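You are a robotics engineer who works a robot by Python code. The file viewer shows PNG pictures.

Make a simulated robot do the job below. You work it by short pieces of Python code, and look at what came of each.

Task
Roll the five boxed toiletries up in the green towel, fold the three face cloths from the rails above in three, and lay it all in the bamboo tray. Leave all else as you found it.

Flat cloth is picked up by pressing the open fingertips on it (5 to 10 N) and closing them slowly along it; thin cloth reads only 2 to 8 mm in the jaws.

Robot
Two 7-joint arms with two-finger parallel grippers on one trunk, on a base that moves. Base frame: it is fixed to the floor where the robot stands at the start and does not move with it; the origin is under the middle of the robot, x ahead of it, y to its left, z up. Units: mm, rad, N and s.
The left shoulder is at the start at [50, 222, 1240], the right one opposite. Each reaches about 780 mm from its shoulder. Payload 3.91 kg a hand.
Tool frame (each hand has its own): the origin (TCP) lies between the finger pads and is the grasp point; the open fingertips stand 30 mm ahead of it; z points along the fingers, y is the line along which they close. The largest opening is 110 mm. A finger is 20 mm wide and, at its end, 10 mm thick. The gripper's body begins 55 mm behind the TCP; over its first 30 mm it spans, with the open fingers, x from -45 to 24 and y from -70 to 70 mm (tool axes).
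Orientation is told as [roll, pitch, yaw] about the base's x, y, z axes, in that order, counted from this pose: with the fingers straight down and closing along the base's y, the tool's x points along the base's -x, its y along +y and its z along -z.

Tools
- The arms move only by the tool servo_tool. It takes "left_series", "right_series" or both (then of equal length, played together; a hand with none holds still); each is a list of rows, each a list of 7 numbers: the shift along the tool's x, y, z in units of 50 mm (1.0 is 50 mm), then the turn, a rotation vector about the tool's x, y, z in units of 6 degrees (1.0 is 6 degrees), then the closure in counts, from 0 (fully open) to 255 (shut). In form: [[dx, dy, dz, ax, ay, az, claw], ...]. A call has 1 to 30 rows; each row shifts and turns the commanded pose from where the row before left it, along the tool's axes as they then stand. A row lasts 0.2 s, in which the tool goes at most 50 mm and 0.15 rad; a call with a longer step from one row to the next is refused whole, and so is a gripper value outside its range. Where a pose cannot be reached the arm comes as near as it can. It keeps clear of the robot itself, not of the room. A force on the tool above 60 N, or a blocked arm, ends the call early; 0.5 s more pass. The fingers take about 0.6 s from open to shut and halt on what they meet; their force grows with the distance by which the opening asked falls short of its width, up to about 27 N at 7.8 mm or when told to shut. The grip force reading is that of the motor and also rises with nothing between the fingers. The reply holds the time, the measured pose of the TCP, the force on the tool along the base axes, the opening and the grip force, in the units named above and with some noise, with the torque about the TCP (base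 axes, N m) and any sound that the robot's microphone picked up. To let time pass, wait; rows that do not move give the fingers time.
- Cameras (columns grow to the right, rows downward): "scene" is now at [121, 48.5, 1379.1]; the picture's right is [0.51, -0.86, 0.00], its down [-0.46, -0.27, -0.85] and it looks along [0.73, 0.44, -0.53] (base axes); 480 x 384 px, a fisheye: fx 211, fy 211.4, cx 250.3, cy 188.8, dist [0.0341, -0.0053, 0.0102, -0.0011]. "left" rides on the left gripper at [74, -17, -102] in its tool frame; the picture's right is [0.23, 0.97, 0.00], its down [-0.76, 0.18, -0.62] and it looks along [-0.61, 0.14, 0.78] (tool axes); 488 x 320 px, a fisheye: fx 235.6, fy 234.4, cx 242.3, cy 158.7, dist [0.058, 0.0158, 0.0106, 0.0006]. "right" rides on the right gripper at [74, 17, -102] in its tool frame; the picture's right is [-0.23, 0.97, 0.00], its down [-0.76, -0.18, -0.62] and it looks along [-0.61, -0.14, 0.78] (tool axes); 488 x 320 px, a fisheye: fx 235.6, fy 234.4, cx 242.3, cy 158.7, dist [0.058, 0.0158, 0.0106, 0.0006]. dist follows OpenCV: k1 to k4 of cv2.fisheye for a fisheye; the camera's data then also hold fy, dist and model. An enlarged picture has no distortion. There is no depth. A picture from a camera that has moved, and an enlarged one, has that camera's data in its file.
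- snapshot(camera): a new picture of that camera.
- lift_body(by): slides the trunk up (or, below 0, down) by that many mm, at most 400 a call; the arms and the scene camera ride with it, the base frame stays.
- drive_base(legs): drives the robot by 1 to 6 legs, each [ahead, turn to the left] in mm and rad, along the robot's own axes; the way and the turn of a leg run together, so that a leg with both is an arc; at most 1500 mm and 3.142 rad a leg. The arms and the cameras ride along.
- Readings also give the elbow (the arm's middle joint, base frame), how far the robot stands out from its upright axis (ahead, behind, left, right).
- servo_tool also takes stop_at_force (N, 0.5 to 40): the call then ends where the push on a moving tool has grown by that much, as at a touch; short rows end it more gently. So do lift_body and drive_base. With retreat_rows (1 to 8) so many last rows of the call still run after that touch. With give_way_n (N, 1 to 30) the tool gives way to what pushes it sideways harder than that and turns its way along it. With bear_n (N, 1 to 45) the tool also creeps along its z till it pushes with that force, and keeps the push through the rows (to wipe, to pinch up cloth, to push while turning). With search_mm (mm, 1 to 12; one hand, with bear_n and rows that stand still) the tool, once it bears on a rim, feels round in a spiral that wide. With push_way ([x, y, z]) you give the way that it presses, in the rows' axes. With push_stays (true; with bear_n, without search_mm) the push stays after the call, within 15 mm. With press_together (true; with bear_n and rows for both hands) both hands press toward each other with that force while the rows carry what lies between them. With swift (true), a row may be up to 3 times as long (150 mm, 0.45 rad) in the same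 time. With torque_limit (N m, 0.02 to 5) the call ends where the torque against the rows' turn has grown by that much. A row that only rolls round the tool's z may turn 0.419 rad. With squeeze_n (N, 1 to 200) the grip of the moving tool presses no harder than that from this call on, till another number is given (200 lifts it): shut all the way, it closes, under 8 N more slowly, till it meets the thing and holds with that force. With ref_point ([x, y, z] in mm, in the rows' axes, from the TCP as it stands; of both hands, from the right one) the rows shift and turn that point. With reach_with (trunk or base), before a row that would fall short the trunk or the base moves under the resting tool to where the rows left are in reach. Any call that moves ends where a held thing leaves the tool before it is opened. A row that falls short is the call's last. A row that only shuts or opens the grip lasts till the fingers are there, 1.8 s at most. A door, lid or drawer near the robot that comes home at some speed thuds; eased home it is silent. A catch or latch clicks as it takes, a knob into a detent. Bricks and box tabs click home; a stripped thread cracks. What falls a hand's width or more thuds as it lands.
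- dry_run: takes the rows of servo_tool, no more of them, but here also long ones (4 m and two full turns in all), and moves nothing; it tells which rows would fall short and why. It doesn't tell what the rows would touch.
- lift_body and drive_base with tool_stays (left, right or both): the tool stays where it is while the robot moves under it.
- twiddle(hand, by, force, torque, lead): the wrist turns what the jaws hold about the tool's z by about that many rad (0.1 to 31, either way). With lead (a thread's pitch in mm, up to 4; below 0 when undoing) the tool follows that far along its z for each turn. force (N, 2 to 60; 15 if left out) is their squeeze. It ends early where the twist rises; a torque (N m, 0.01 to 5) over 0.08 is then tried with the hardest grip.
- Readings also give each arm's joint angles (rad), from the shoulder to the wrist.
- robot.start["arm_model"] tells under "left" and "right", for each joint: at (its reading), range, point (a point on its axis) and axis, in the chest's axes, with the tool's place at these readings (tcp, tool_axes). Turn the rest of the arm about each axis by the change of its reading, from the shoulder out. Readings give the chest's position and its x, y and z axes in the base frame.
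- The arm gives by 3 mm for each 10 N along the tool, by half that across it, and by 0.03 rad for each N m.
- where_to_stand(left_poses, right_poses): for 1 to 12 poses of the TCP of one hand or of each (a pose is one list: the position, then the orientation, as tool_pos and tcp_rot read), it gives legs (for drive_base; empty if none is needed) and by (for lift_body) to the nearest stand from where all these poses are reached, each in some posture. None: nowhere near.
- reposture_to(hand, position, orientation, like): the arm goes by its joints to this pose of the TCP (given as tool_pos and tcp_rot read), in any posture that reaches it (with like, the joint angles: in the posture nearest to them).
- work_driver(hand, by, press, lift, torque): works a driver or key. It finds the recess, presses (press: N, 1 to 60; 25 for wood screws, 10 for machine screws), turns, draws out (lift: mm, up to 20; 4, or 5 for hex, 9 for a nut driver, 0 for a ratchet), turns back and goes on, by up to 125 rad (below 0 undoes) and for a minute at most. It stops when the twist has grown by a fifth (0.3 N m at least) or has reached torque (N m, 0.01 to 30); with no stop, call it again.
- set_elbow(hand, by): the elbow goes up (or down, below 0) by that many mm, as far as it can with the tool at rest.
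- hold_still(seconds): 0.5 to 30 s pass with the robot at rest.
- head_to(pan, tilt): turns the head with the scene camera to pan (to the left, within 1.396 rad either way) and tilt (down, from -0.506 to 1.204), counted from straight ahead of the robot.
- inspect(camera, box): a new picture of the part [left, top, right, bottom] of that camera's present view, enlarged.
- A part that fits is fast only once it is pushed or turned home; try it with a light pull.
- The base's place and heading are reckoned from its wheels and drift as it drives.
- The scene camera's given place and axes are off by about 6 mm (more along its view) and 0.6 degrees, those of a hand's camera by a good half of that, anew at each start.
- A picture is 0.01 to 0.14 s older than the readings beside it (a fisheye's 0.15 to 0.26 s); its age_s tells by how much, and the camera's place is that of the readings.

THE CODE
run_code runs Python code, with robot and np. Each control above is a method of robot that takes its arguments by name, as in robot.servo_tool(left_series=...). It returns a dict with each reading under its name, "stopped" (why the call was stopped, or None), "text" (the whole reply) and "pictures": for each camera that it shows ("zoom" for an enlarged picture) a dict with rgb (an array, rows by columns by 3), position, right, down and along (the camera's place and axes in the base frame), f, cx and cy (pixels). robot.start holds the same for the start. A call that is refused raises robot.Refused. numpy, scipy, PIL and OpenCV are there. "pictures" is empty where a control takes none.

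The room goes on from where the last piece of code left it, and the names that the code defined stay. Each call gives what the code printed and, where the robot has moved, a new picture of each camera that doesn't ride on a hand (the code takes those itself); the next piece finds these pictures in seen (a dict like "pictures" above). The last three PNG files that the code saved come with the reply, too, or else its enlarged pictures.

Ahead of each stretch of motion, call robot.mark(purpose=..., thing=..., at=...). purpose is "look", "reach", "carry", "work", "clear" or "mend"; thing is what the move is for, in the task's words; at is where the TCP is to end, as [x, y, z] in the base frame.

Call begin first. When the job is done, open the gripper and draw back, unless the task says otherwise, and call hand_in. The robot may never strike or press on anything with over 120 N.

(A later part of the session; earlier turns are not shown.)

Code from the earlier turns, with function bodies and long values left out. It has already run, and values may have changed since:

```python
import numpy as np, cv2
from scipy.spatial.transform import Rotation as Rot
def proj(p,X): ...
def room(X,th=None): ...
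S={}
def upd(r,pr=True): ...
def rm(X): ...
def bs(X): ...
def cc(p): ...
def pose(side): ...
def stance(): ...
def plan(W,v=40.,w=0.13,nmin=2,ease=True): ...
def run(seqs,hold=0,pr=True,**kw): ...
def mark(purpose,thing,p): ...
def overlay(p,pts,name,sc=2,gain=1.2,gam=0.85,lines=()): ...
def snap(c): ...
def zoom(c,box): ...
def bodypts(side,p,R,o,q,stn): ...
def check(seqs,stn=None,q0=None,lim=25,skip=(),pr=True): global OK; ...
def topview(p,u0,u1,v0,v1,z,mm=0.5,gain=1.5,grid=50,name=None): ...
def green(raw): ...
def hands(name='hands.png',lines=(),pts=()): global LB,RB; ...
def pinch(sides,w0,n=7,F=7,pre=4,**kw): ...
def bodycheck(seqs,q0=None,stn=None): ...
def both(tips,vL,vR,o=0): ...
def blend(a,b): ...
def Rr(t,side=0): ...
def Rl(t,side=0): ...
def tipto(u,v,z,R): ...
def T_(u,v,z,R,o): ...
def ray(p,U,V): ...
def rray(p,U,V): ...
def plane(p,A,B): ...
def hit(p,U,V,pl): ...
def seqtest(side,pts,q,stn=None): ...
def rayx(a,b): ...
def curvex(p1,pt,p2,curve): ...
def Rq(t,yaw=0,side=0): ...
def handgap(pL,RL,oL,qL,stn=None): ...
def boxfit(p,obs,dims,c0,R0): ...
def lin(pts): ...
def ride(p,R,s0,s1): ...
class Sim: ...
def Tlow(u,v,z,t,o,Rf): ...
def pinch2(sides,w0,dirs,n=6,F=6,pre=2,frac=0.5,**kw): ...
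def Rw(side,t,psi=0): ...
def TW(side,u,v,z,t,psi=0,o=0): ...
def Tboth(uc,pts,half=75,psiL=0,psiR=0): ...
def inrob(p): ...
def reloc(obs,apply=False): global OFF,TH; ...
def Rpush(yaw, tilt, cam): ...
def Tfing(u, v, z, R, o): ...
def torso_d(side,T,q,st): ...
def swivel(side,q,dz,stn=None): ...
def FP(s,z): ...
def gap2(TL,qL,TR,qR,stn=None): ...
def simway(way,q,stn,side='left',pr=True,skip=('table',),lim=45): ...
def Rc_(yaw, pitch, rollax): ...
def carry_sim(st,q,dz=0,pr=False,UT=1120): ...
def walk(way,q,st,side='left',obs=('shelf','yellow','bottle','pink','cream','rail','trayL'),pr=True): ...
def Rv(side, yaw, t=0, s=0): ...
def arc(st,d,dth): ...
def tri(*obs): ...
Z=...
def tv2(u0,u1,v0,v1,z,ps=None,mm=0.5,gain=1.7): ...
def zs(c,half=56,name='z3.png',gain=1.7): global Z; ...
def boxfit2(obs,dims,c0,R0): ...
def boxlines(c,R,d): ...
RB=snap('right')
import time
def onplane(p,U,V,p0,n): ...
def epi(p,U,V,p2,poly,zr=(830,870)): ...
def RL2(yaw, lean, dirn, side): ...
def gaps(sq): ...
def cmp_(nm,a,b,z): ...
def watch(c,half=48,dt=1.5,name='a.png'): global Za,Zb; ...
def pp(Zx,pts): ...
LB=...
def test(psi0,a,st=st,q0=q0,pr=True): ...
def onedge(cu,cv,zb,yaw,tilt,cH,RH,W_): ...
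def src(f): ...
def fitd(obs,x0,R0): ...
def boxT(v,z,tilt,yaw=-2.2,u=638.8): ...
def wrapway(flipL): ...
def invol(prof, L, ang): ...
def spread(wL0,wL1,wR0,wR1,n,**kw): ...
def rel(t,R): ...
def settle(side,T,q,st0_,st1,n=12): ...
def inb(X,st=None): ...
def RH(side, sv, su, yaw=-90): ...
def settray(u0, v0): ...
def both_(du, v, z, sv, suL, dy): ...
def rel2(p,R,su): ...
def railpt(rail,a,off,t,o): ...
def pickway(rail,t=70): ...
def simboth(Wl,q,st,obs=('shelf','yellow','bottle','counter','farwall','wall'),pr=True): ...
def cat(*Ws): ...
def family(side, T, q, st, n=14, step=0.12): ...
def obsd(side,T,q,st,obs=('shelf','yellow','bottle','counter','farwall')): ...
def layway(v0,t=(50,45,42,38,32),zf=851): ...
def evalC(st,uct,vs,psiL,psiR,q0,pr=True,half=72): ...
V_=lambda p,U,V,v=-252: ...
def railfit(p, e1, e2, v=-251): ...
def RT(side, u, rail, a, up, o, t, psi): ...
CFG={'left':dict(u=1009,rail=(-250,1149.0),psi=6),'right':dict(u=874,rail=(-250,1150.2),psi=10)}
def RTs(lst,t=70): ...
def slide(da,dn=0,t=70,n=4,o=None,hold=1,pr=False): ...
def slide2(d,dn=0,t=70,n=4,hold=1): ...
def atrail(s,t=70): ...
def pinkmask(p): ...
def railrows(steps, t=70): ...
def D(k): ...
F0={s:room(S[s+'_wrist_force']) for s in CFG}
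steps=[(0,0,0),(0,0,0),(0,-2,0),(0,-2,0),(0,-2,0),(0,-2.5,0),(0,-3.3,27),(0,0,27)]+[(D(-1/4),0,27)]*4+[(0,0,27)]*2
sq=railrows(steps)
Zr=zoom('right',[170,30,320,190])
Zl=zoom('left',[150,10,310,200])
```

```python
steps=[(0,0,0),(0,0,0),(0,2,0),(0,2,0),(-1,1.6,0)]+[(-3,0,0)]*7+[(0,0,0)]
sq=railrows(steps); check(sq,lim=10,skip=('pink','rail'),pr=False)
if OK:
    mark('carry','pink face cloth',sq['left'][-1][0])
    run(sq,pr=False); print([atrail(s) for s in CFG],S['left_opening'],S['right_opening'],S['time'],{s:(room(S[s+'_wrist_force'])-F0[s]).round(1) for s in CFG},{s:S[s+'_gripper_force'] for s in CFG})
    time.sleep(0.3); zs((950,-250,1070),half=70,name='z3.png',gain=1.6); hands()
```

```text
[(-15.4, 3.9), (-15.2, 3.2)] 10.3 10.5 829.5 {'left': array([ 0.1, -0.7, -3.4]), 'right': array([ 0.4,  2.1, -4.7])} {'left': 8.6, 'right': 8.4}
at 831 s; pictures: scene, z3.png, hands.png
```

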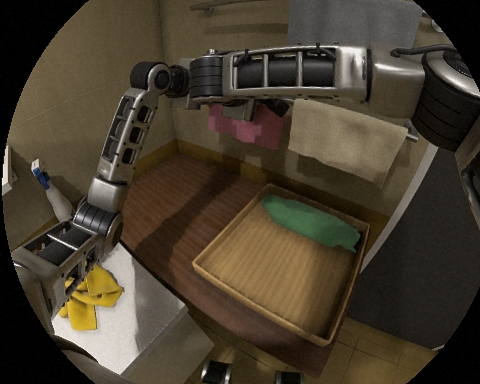

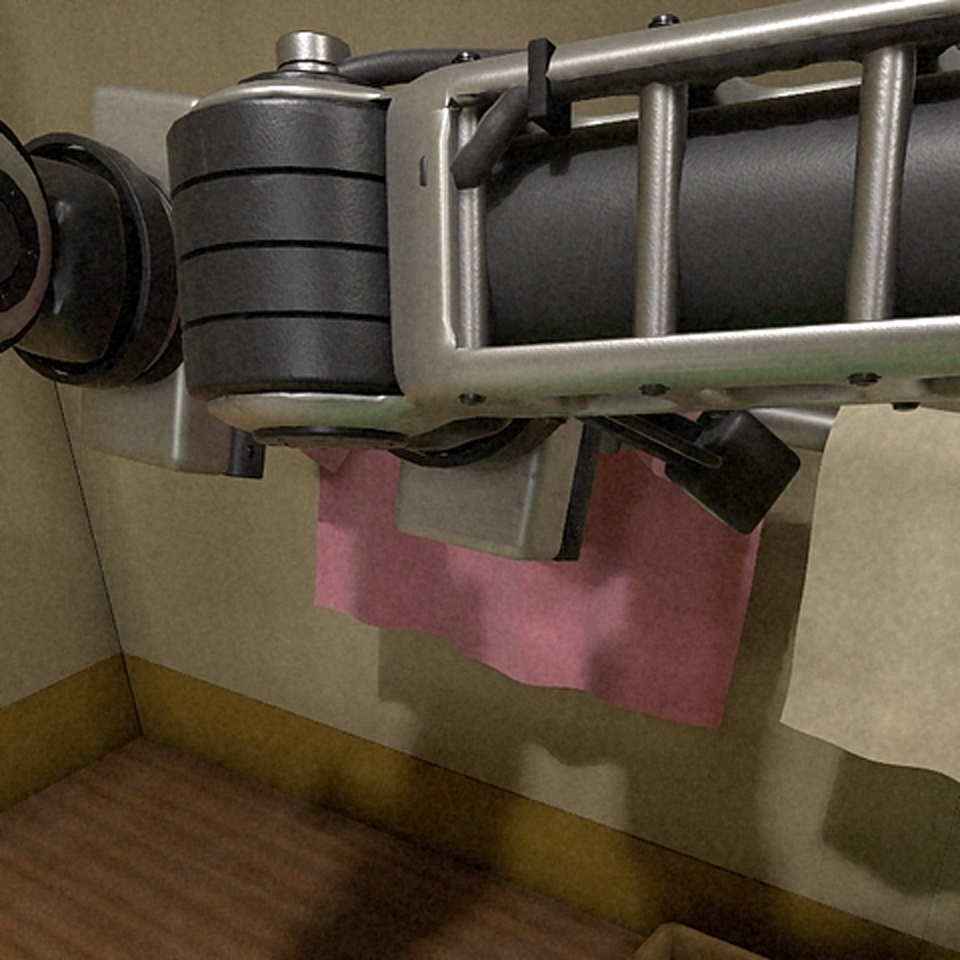

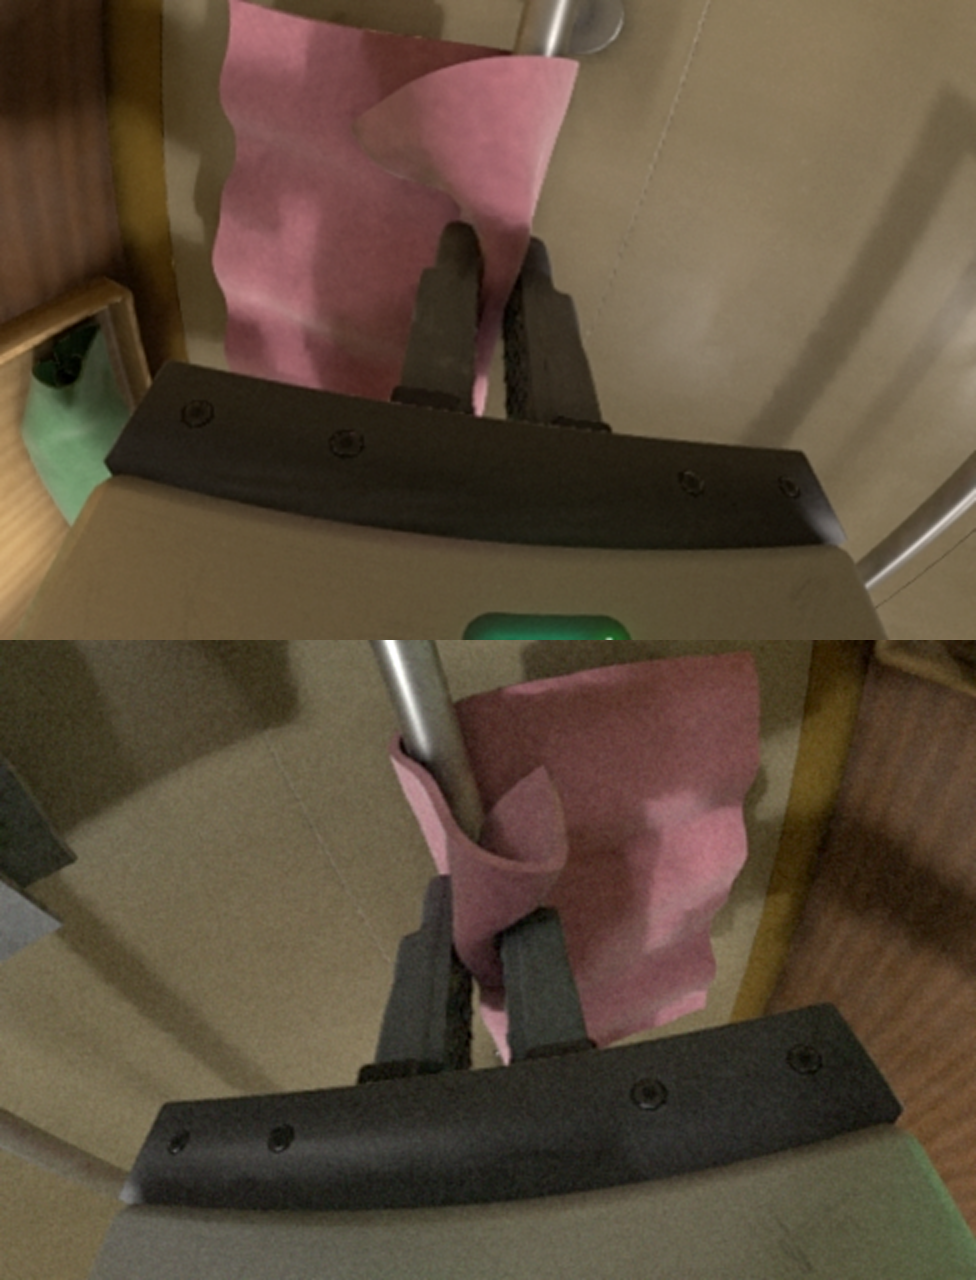

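```python
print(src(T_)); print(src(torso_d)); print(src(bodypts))
stB=stance(); print(stB)
for s in CFG:
    p,R=pose(s); print(s,(p+30*R[:,2]).round(1),np.round(Rot.from_matrix(R@Rw(s,70,CFG[s]['psi']).T).as_rotvec(),3),np.round(S[s+'_joint angles'],2))
W={s:[TW(s,c['u'],-200,1165,70,c['psi'],0),TW(s,c['u'],-160,1168,66,c['psi'],0)] for s,c in CFG.items()}
sq=plan(W,v=[14,18]); q1=check(sq,lim=30,skip=('pink',)); bodycheck(sq); print(gaps(sq))
```

```text
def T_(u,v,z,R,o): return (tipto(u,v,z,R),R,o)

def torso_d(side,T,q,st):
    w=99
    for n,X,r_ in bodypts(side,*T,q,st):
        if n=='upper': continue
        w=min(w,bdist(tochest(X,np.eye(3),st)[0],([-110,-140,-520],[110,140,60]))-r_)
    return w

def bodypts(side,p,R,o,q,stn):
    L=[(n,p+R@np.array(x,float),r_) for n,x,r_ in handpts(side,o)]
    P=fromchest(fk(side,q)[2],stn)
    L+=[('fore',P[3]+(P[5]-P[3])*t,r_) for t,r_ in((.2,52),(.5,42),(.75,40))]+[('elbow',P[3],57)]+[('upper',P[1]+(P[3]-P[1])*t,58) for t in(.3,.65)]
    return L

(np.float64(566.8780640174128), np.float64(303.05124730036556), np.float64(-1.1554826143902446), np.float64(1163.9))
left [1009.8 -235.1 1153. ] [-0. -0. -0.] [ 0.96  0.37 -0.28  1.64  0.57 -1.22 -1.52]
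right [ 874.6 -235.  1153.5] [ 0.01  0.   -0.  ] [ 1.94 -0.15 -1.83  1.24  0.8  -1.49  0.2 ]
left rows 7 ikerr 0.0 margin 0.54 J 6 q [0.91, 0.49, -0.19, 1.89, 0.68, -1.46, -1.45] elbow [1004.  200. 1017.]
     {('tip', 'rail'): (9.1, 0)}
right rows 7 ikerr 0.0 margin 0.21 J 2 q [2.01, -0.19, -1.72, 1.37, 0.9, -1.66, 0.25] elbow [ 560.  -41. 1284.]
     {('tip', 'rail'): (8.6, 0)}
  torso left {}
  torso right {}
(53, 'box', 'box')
at 831 s; pictures: none, as the robot has not moved
```

```python
if OK:
    mark('carry','pink face cloth',sq['left'][-1][0])
    run(sq,squeeze_n=18); print({s:S[s+'_gripper_force'] for s in CFG})
    time.sleep(0.2); hands()
```

```text
t=832.8 stopped=None base=[260.8, 561.2, -0.537] chest z=1164.1
left: p=[1005.76 -132.99 1180.3 ] z=[0.1, -0.91, -0.4] y=[-0.0, -0.41, 0.91] F=[-0.81 -1.14 -2.  ] open=4.3 gf=16.5 elbow=[1003.  199. 1017.]
     q=[0.91, 0.48, -0.19, 1.89, 0.68, -1.47, -1.45]
right: p=[ 868.25 -132.71 1179.7 ] z=[0.17, -0.9, -0.39] y=[-0.0, 0.4, -0.92] F=[ 1.47 -1.9  -3.7 ] open=8.9 gf=16.5 elbow=[ 559.  -43. 1281.]
     q=[2.0, -0.19, -1.71, 1.37, 0.88, -1.67, 0.25]
  | left joints allow a turn about the tool's z of: [1.92, -3.142] | right joints allow a turn about the tool's z of: [3.491, -3.316] | stops so far: 3
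   err {'left': [-0.1, -0.2, 0.2], 'right': [-0.5, 0.3, -0.3]}
{'left': 16.5, 'right': 16.5}
at 833 s; pictures: scene, hands.png
```

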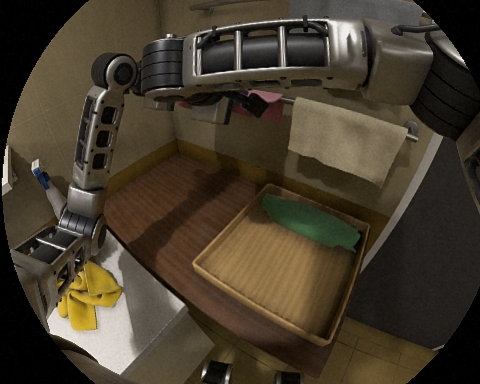

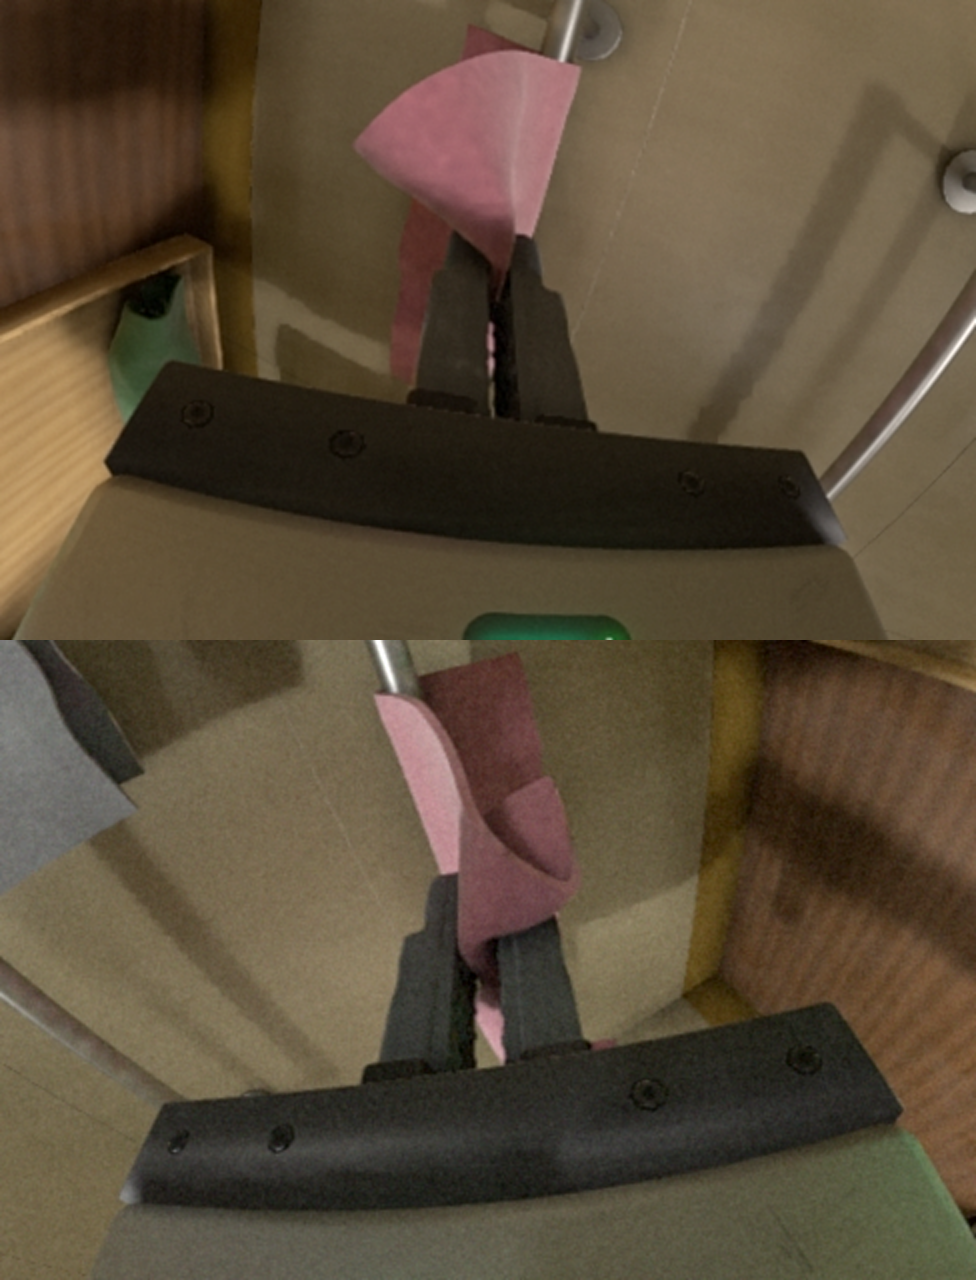

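```python
stB=stance(); qn={s:np.array(S[s+'_joint angles']) for s in CFG}
for legs,cz in (([[-90,0.2],[-78,-0.27]],1220),([[-80,0.1],[-85,-0.17]],1220),([[-160,-0.07]],1220)):
    st=stB; print(legs)
    for d,th in legs:
        st=arc(st,d,th); print('   ',np.round(st,2),{s:(lambda p,R:(p+30*R[:,2]).round())(*ride(*pose(s),stB,st)) for s in CFG},'elbowL',ride(rm(S['left_elbow']),np.eye(3),stB,st)[0].round())
    st=(st[0],st[1],st[2],cz)
    evalC(st,701,(-92,-19,50),6,10,qn,half=68)
```

```text
[[-90, 0.2], [-78, -0.27]]
    [ 522.53  381.36   -0.96 1164.1 ] {'left': array([1048.,   15., 1168.]), 'right': array([ 915.,  -11., 1168.])} elbowL [ 971.  366. 1017.]
    [ 486.48  450.54   -1.23 1164.1 ] {'left': array([ 895.,  -43., 1168.]), 'right': array([ 760.,  -33., 1168.])} elbowL [ 914.  316. 1017.]
[ 486.48  450.54   -1.23 1220.  ] 701 (-92, -19, 50) 6 10
      lay1 [0.45, 'l', 2, 2] 0.0 (99, (83, 'yellow', 'l', 'elbow', 0))
      cream [0.27, 'l', 2, 1] 0.0 (99, (115, 'yellow', 'l', 'elbow', 0))
      lay2 [0.35, 'l', 4, 0] 0.0 (99, (59, 'yellow', 'l', 'elbow', 0))
      grey [0.01, 'l', 2, 2] 2.863 (99, (118, 'yellow', 'l', 'elbow', 0))
      lay3 [0.01, 'l', 2, 0] 2.061 (98, (114, 'shelf', 'l', 'elbow', 2))
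[[-80, 0.1], [-85, -0.17]]
    [ 530.98  374.55   -1.06 1164.1 ] {'left': array([1017.,  -42., 1168.]), 'right': array([ 882.,  -55., 1168.])} elbowL [ 976.  314. 1017.]
    [ 495.52  451.8    -1.23 1164.1 ] {'left': array([ 904.,  -41., 1168.]), 'right': array([ 769.,  -31., 1168.])} elbowL [ 924.  317. 1017.]
[ 495.52  451.8    -1.23 1220.  ] 701 (-92, -19, 50) 6 10
      lay1 [0.43, 'l', 2, 2] 0.0 (99, (80, 'yellow', 'l', 'elbow', 0))
      cream [0.25, 'l', 2, 1] 0.0 (99, (112, 'yellow', 'l', 'elbow', 0))
      lay2 [0.35, 'l', 4, 0] 0.0 (99, (56, 'yellow', 'l', 'elbow', 0))
      grey [0.01, 'l', 1, 2] 5.602 (99, (-78, 'counter', 'l', 'fore', 2))
      lay3 [0.01, 'l', 2, 0] 4.424 (96, (-63, 'counter', 'l', 'fore', 0))
[[-160, -0.07]]
    [ 507.48  451.62   -1.23 1164.1 ] {'left': array([ 916.,  -41., 1168.]), 'right': array([ 781.,  -32., 1168.])} elbowL [ 935.  317. 1017.]
[ 507.48  451.62   -1.23 1220.  ] 701 (-92, -19, 50) 6 10
      lay1 [0.42, 'l', 2, 2] 0.0 (99, (75, 'yellow', 'l', 'elbow', 0))
      cream [0.23, 'l', 2, 1] 0.0 (99, (108, 'yellow', 'l', 'elbow', 0))
      lay2 [0.34, 'l', 4, 0] 0.0 (99, (51, 'yellow', 'l', 'elbow', 0))
      grey [0.01, 'l', 2, 2] 1.749 (99, (105, 'shelf', 'l', 'elbow', 2))
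      lay3 [0.01, 'l', 2, 0] 2.094 (92, (103, 'shelf', 'l', 'elbow', 2))
at 833 s; pictures: none, as the robot has not moved
```

```python
mark('carry','pink face cloth',[836,-10,1235])
upd(robot.drive_base(legs=[[-80,0.1],[-87,-0.17]]),False); print(S['stopped'] if 'stopped' in S else None,np.round(stance(),3))
upd(robot.lift_body(by=56)); print(np.round(stance(),3))
time.sleep(0.5); hands(); P0=snap('scene'); overlay(P0,[],'s.png',gain=1.5);
```

```text
None [ 496.87  447.87   -1.22 1164.1 ]
t=836.7 stopped=None base=[119.1, 644.3, -0.606] chest z=1220.9
left: p=[ 903.44  -18.93 1235.6 ] z=[0.04, -0.91, -0.41] y=[-0.03, -0.41, 0.91] F=[ 1.08 -0.03 -2.4 ] open=4.3 gf=16.4 elbow=[ 924.  313. 1073.]
     q=[0.91, 0.48, -0.19, 1.89, 0.67, -1.47, -1.45]
right: p=[ 766.77   -8.33 1234.6 ] z=[0.11, -0.91, -0.4] y=[0.03, 0.4, -0.92] F=[ 1.52 -0.96 -3.6 ] open=8.9 gf=16.7 elbow=[ 465.  103. 1337.]
     q=[2.0, -0.19, -1.71, 1.38, 0.88, -1.67, 0.25]
  | stops so far: 3
[ 497.09  447.83   -1.22 1220.9 ]
at 838 s; pictures: scene, hands.png, s.png
```

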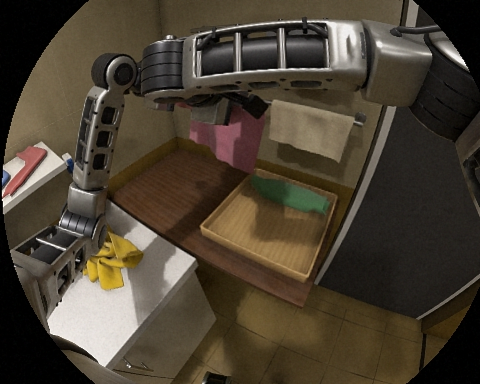

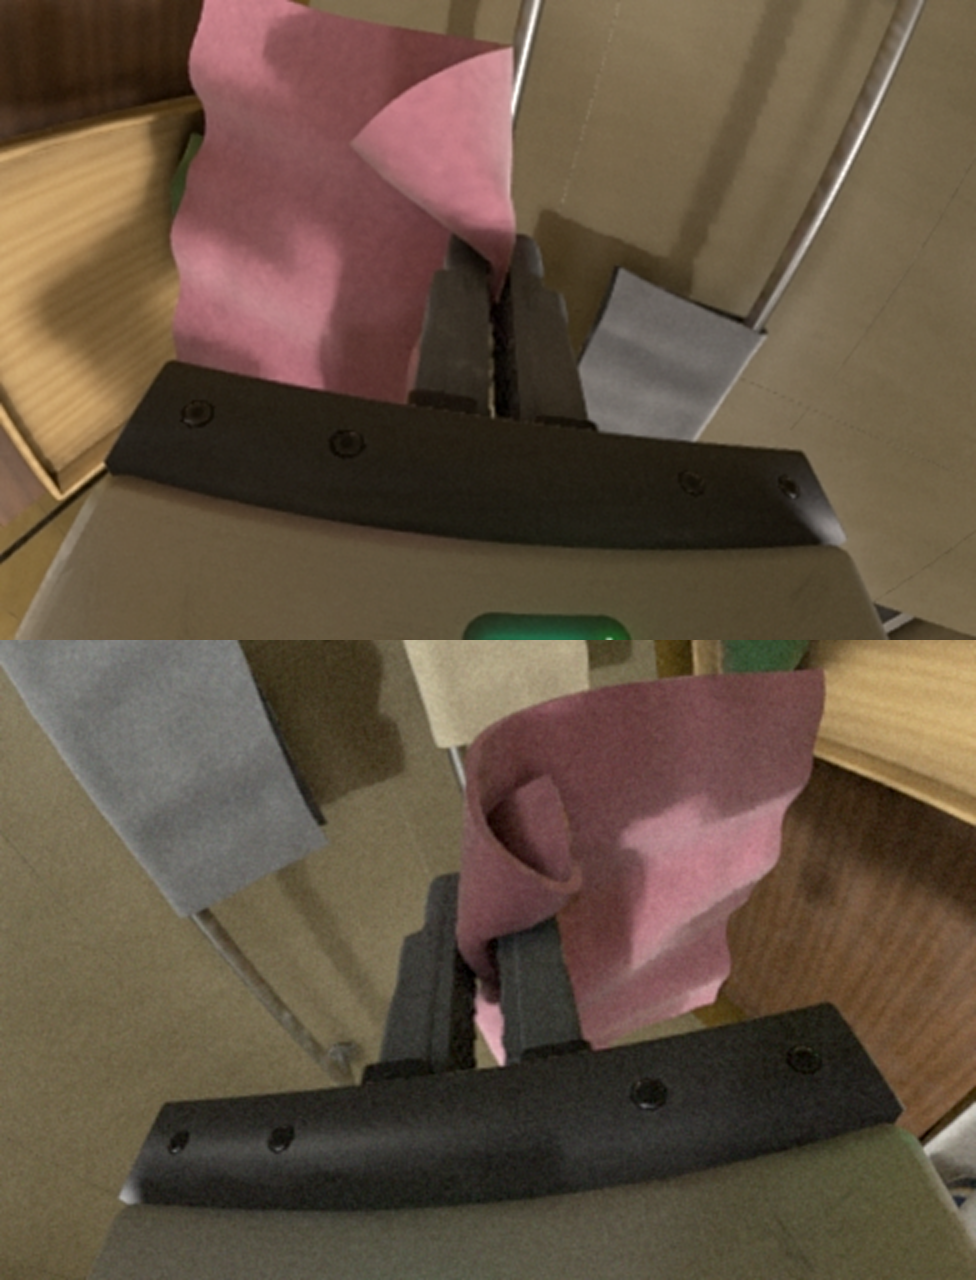

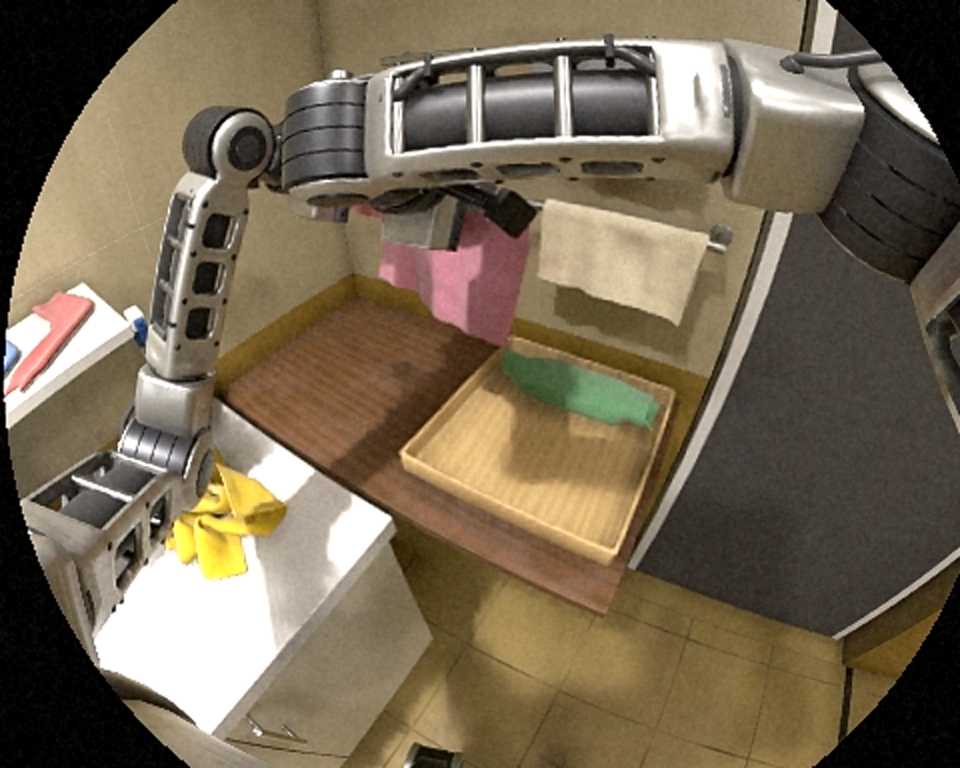

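```python
tray=[[536,-284,870],[868,-284,870],[868,61,870],[536,61,870],[536,-284,870]]
uv=proj(cc(P0),bs(np.array([700,-110,850.])))[0]
Z=zoom('scene',[uv[0]-80,uv[1]-80,uv[0]+80,uv[1]+80]); overlay(Z,[],'z3.png',gain=1.5,lines=[tray,[[560,-170,836],[850,-170,836]],[[560,-92,836],[850,-92,836]]])
UC=692
W=Tboth(UC,[(-55,1045,52,0)],67.6,6,10)
sq=plan(W,v=24,w=0.06); check(sq,lim=30,skip=('pink',)); bodycheck(sq); print(gaps(sq))
```

```text
left rows 11 ikerr 0.0 margin 0.49 J 6 q [0.66, 0.24, -0.59, 1.95, 0.2, -1.52, -1.15] elbow [ 846.  316. 1001.]
     {}
right rows 11 ikerr 0.0 margin 0.24 J 2 q [1.76, 0.34, -1.91, 1.99, 0.72, -1.5, 0.49] elbow [ 325.   31. 1268.]
     {}
  torso left {}
  torso right {}
(53, 'box', 'box')
at 840 s; pictures: z3.png
```

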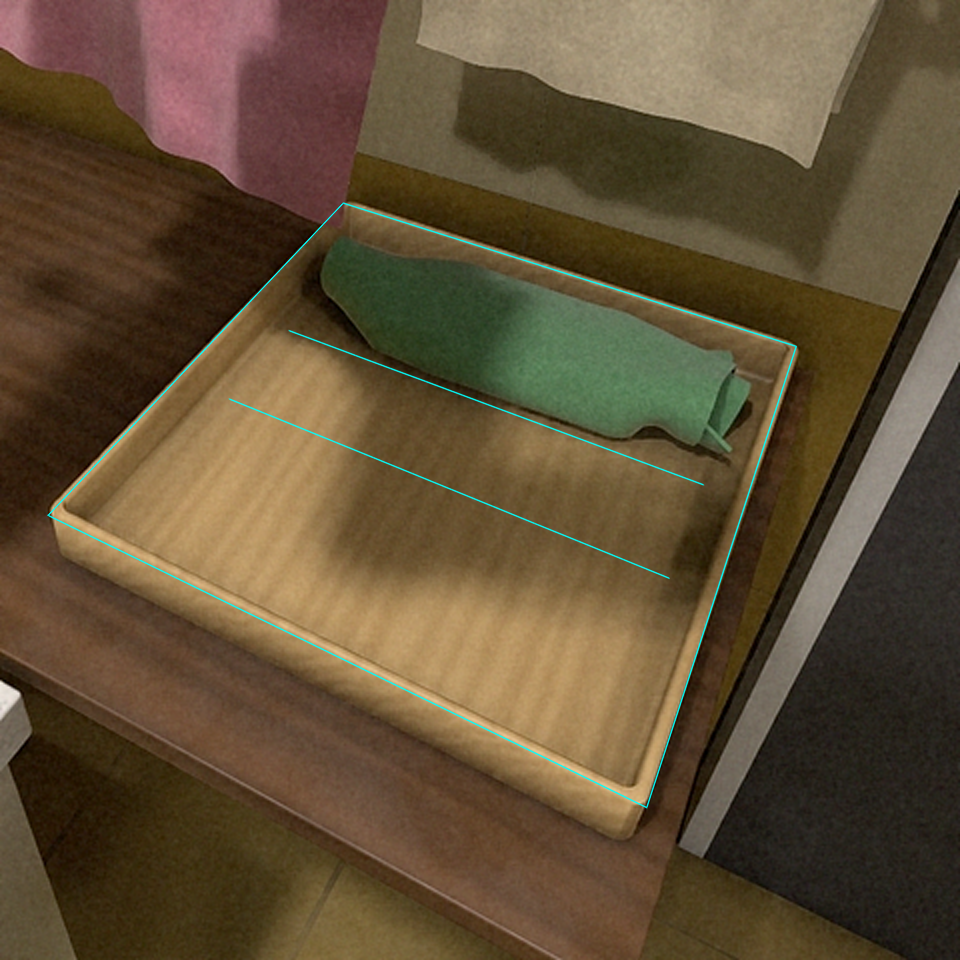

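```python
W=Tboth(UC,[(-45,1030,50,0)],67.6,6,10)
sq=plan(W,v=24,w=0.06); check(sq,lim=30,skip=('pink',),pr=False)
if OK:
    mark('carry','pink face cloth',sq['left'][-1][0]); run(sq,hold=1)
    time.sleep(1.0); hands(); zs((700,-80,940),half=75,name='z3.png',gain=1.6)
```

```text
t=843.4 stopped=None base=[119.1, 644.3, -0.606] chest z=1219.7
left: p=[ 755.81  -21.14 1050.1 ] z=[0.1, -0.76, -0.64] y=[0.0, -0.64, 0.77] F=[ 1.59  1.2  -0.8 ] open=4.3 gf=16.3 elbow=[850. 323. 997.]
     q=[0.64, 0.27, -0.6, 1.98, 0.22, -1.54, -1.13]
right: p=[ 618.94  -22.55 1050.  ] z=[0.17, -0.75, -0.63] y=[-0.0, 0.64, -0.77] F=[ 2.   -0.81 -0.9 ] open=4.9 gf=17.4 elbow=[ 327.   32. 1260.]
     q=[1.74, 0.33, -1.91, 1.99, 0.74, -1.5, 0.5]
  | left joints allow a turn about the tool's z of: [3.491, -1.396] | right joints allow a turn about the tool's z of: [3.84, -4.014] | stops so far: 3
   err {'left': [-0.7, 1.0, 0.9], 'right': [-0.3, -0.2, 1.0]}
at 844 s; pictures: scene, hands.png, z3.png
```

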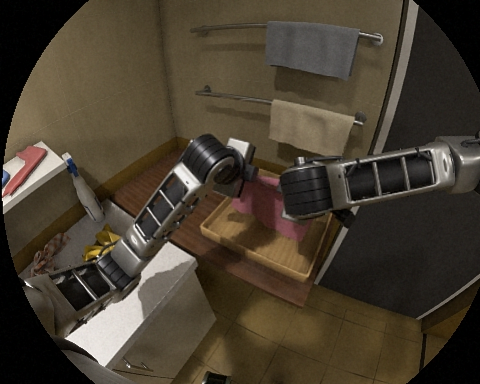

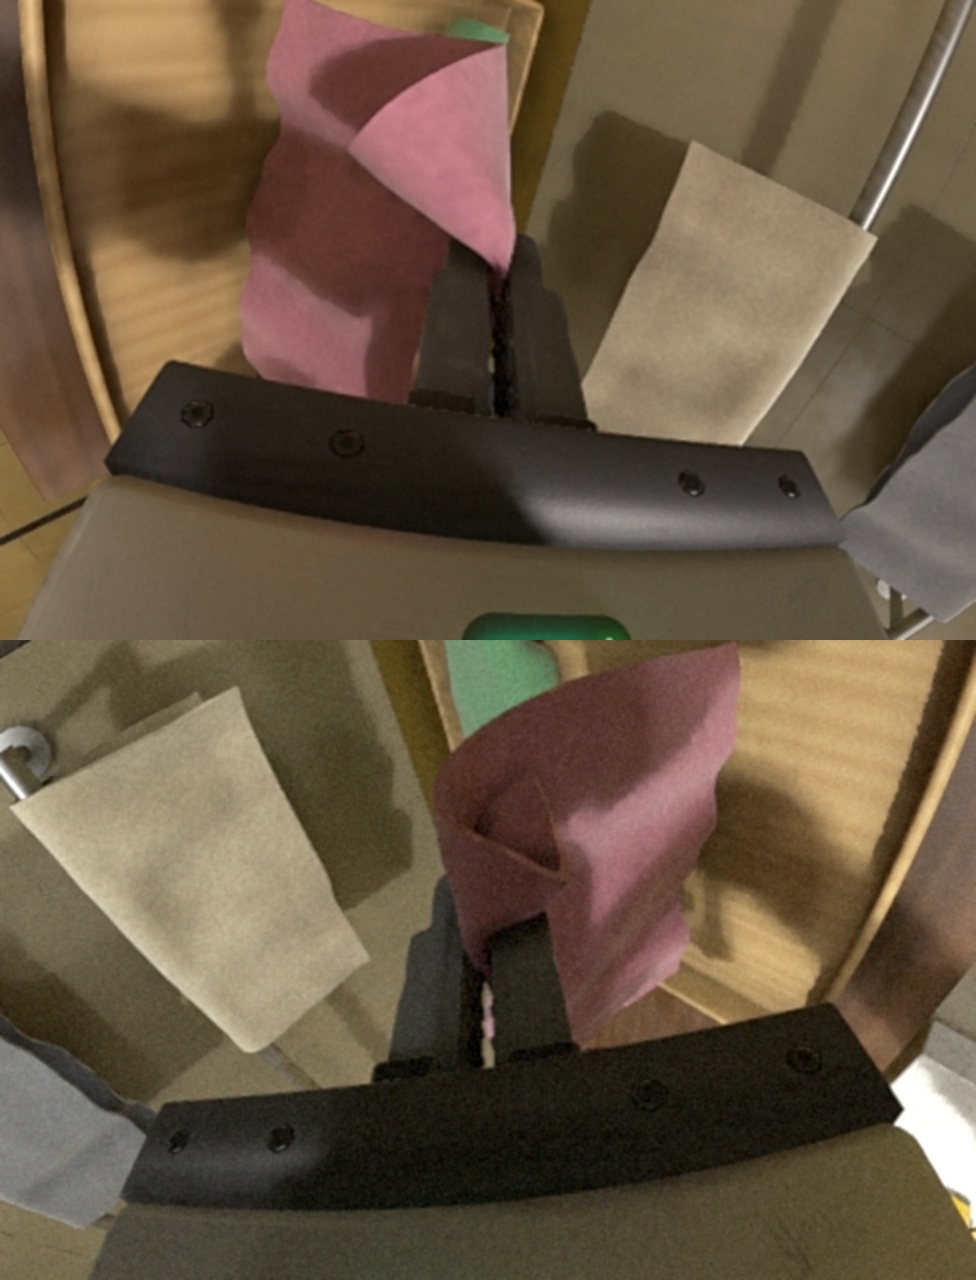

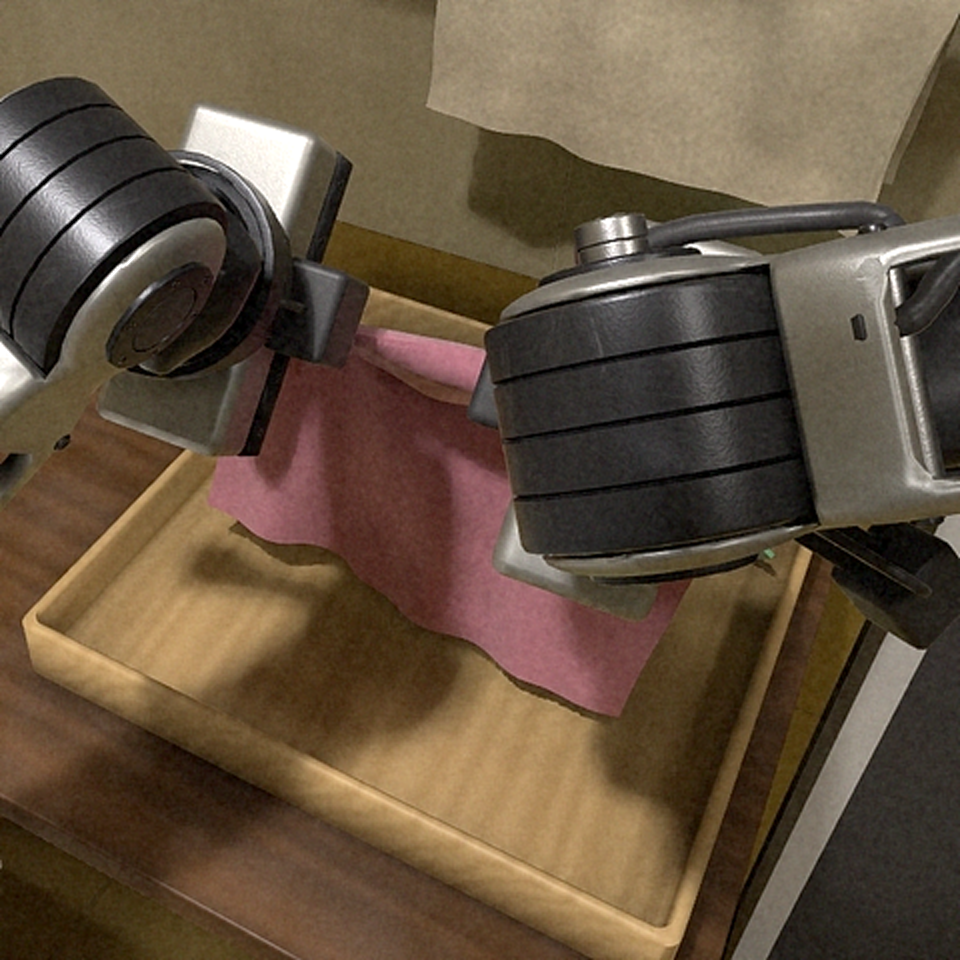

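```python
print('hem L',tri((LB,285,0),(Z,208,503)),'hem R',tri((RB,737,4),(Z,620,716)))
for s in CFG:
    p,R=pose(s); print(s,(p+30*R[:,2]).round(1))
Zr=zoom('right',[190,20,330,190]); overlay(Zr,[],'b.png',gain=2.0); Zl=zoom('left',[150,10,300,170]); overlay(Zl,[],'a.png',gain=1.4);
uv=proj(cc(snap('scene')),bs(np.array([700,-45,1020.])))[0]; Z2=zoom('scene',[uv[0]-26,uv[1]-26,uv[0]+26,uv[1]+26]); overlay(Z2,[],'c.png',gain=1.8);
```

```text
hem L (array([826.1, -48.4, 882.9]), np.float64(0.7)) hem R (array([591.2, -43.7, 856.1]), np.float64(1.2))
left [ 758.8  -44.  1030.9]
right [ 624.1  -45.2 1031. ]
at 844 s; pictures: b.png, a.png, c.png
```

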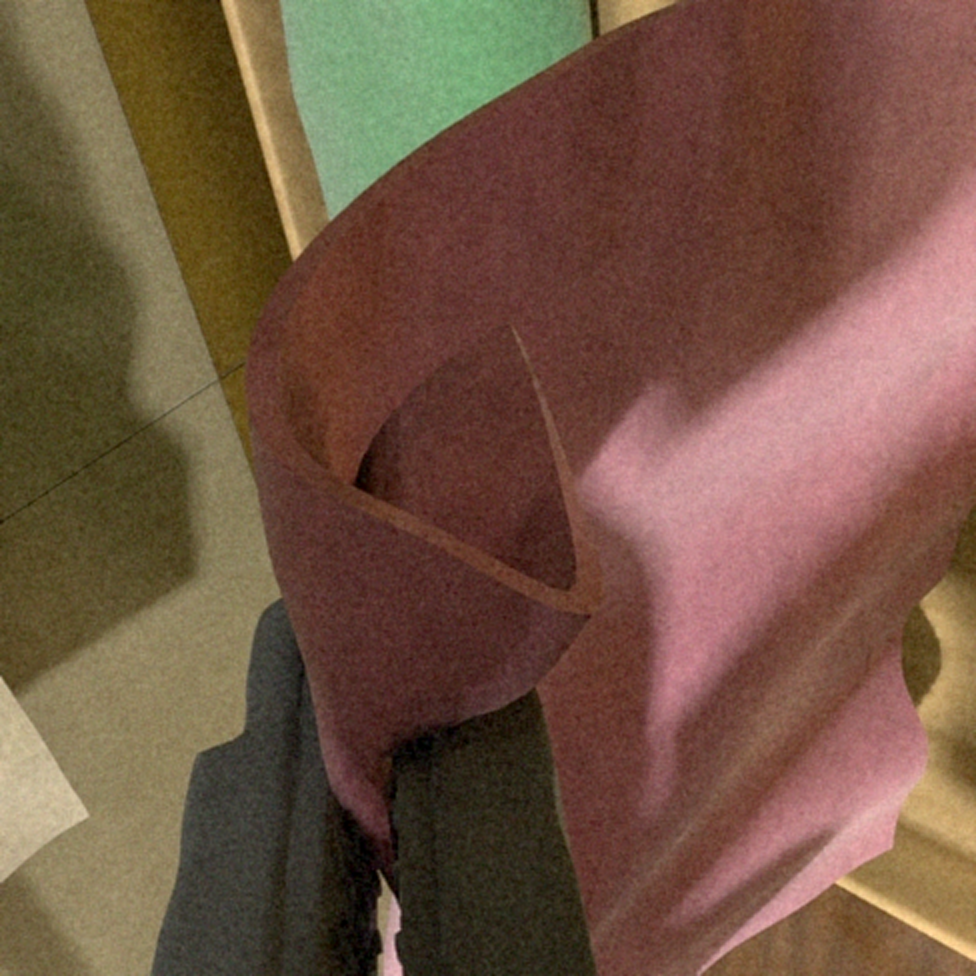

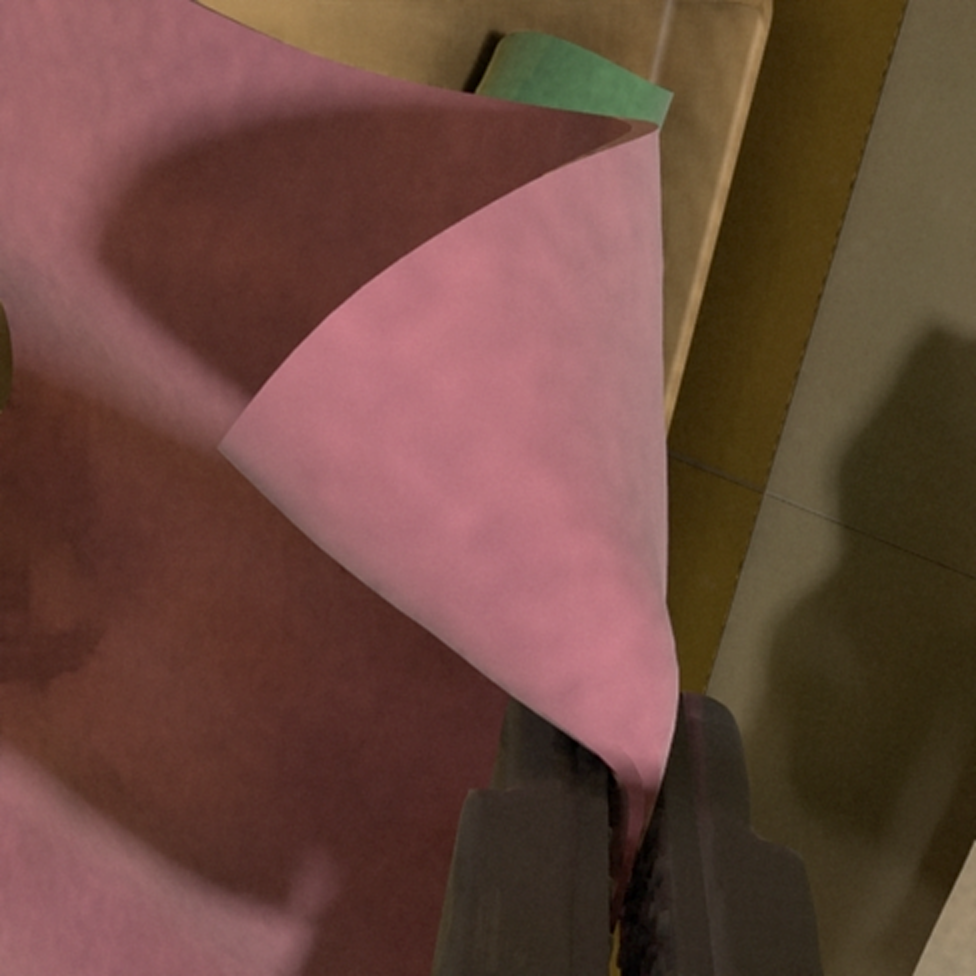

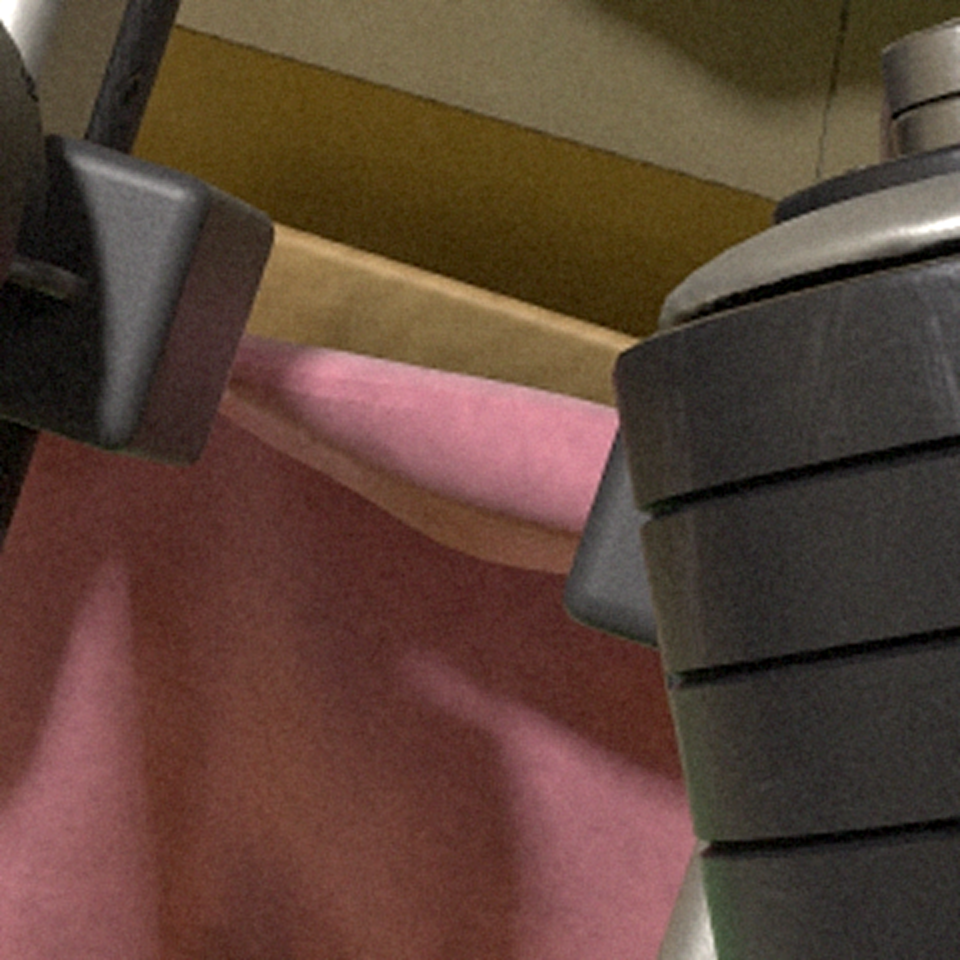

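```python
def TB(uc,pts,half=67.6,psi=(6,10)):
    # pts: v,z,t,opening,(dv,dz of right minus left)
    W={'left':[],'right':[]}
    for p in pts:
        v,z,t,o=p[:4]; dv,dz=p[4] if len(p)>4 else (0,0); hf=np.sqrt(half**2-(dv*dv+dz*dz)/4)
        W['left'].append(TW('left',uc+hf,v-dv/2,z-dz/2,t,psi[0],o)); W['right'].append(TW('right',uc-hf,v+dv/2,z+dz/2,t,psi[1],o))
    return W
lay=[(-66,1002,47,0,(0,14)),(-98,984,46,0,(0,14)),(-148,927,45,0,(-8,8)),(-135,900,45,0,(-6,5)),(-118,874,45,0,(-3,2)),(-107,855,45,0)]
sqa=plan(TB(UC,lay),v=10); check(sqa,lim=30,skip=('pink',)); bodycheck(sqa); print(gaps(sqa))
sq=plan(TB(UC,lay[:3]),v=11); check(sq,lim=30,skip=('pink',),pr=False)
if OK:
    mark('work','pink face cloth',sqa['left'][-1][0]); run(sq,pr=False); print(S['left_opening'],S['right_opening'])
    time.sleep(0.3); hands(); zs((700,-110,880),half=62,name='z3.png',gain=1.6)
```

```text
left rows 27 ikerr 0.0 margin 0.48 J 6 q [0.58, 0.16, -0.71, 1.38, 0.11, -1.03, -1.15] elbow [815. 324. 980.]
     {('tip', 'table'): (17.2, 26)}
right rows 27 ikerr 0.0001 margin 0.51 J 6 q [1.39, 0.28, -2.05, 1.53, 0.48, -1.13, 0.5] elbow [ 339.   36. 1157.]
     {('tip', 'table'): (16.7, 26)}
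  torso left {}
  torso right {}
(50, 'box', 'box')
4.3 4.9
at 847 s; pictures: scene, hands.png, z3.png
```

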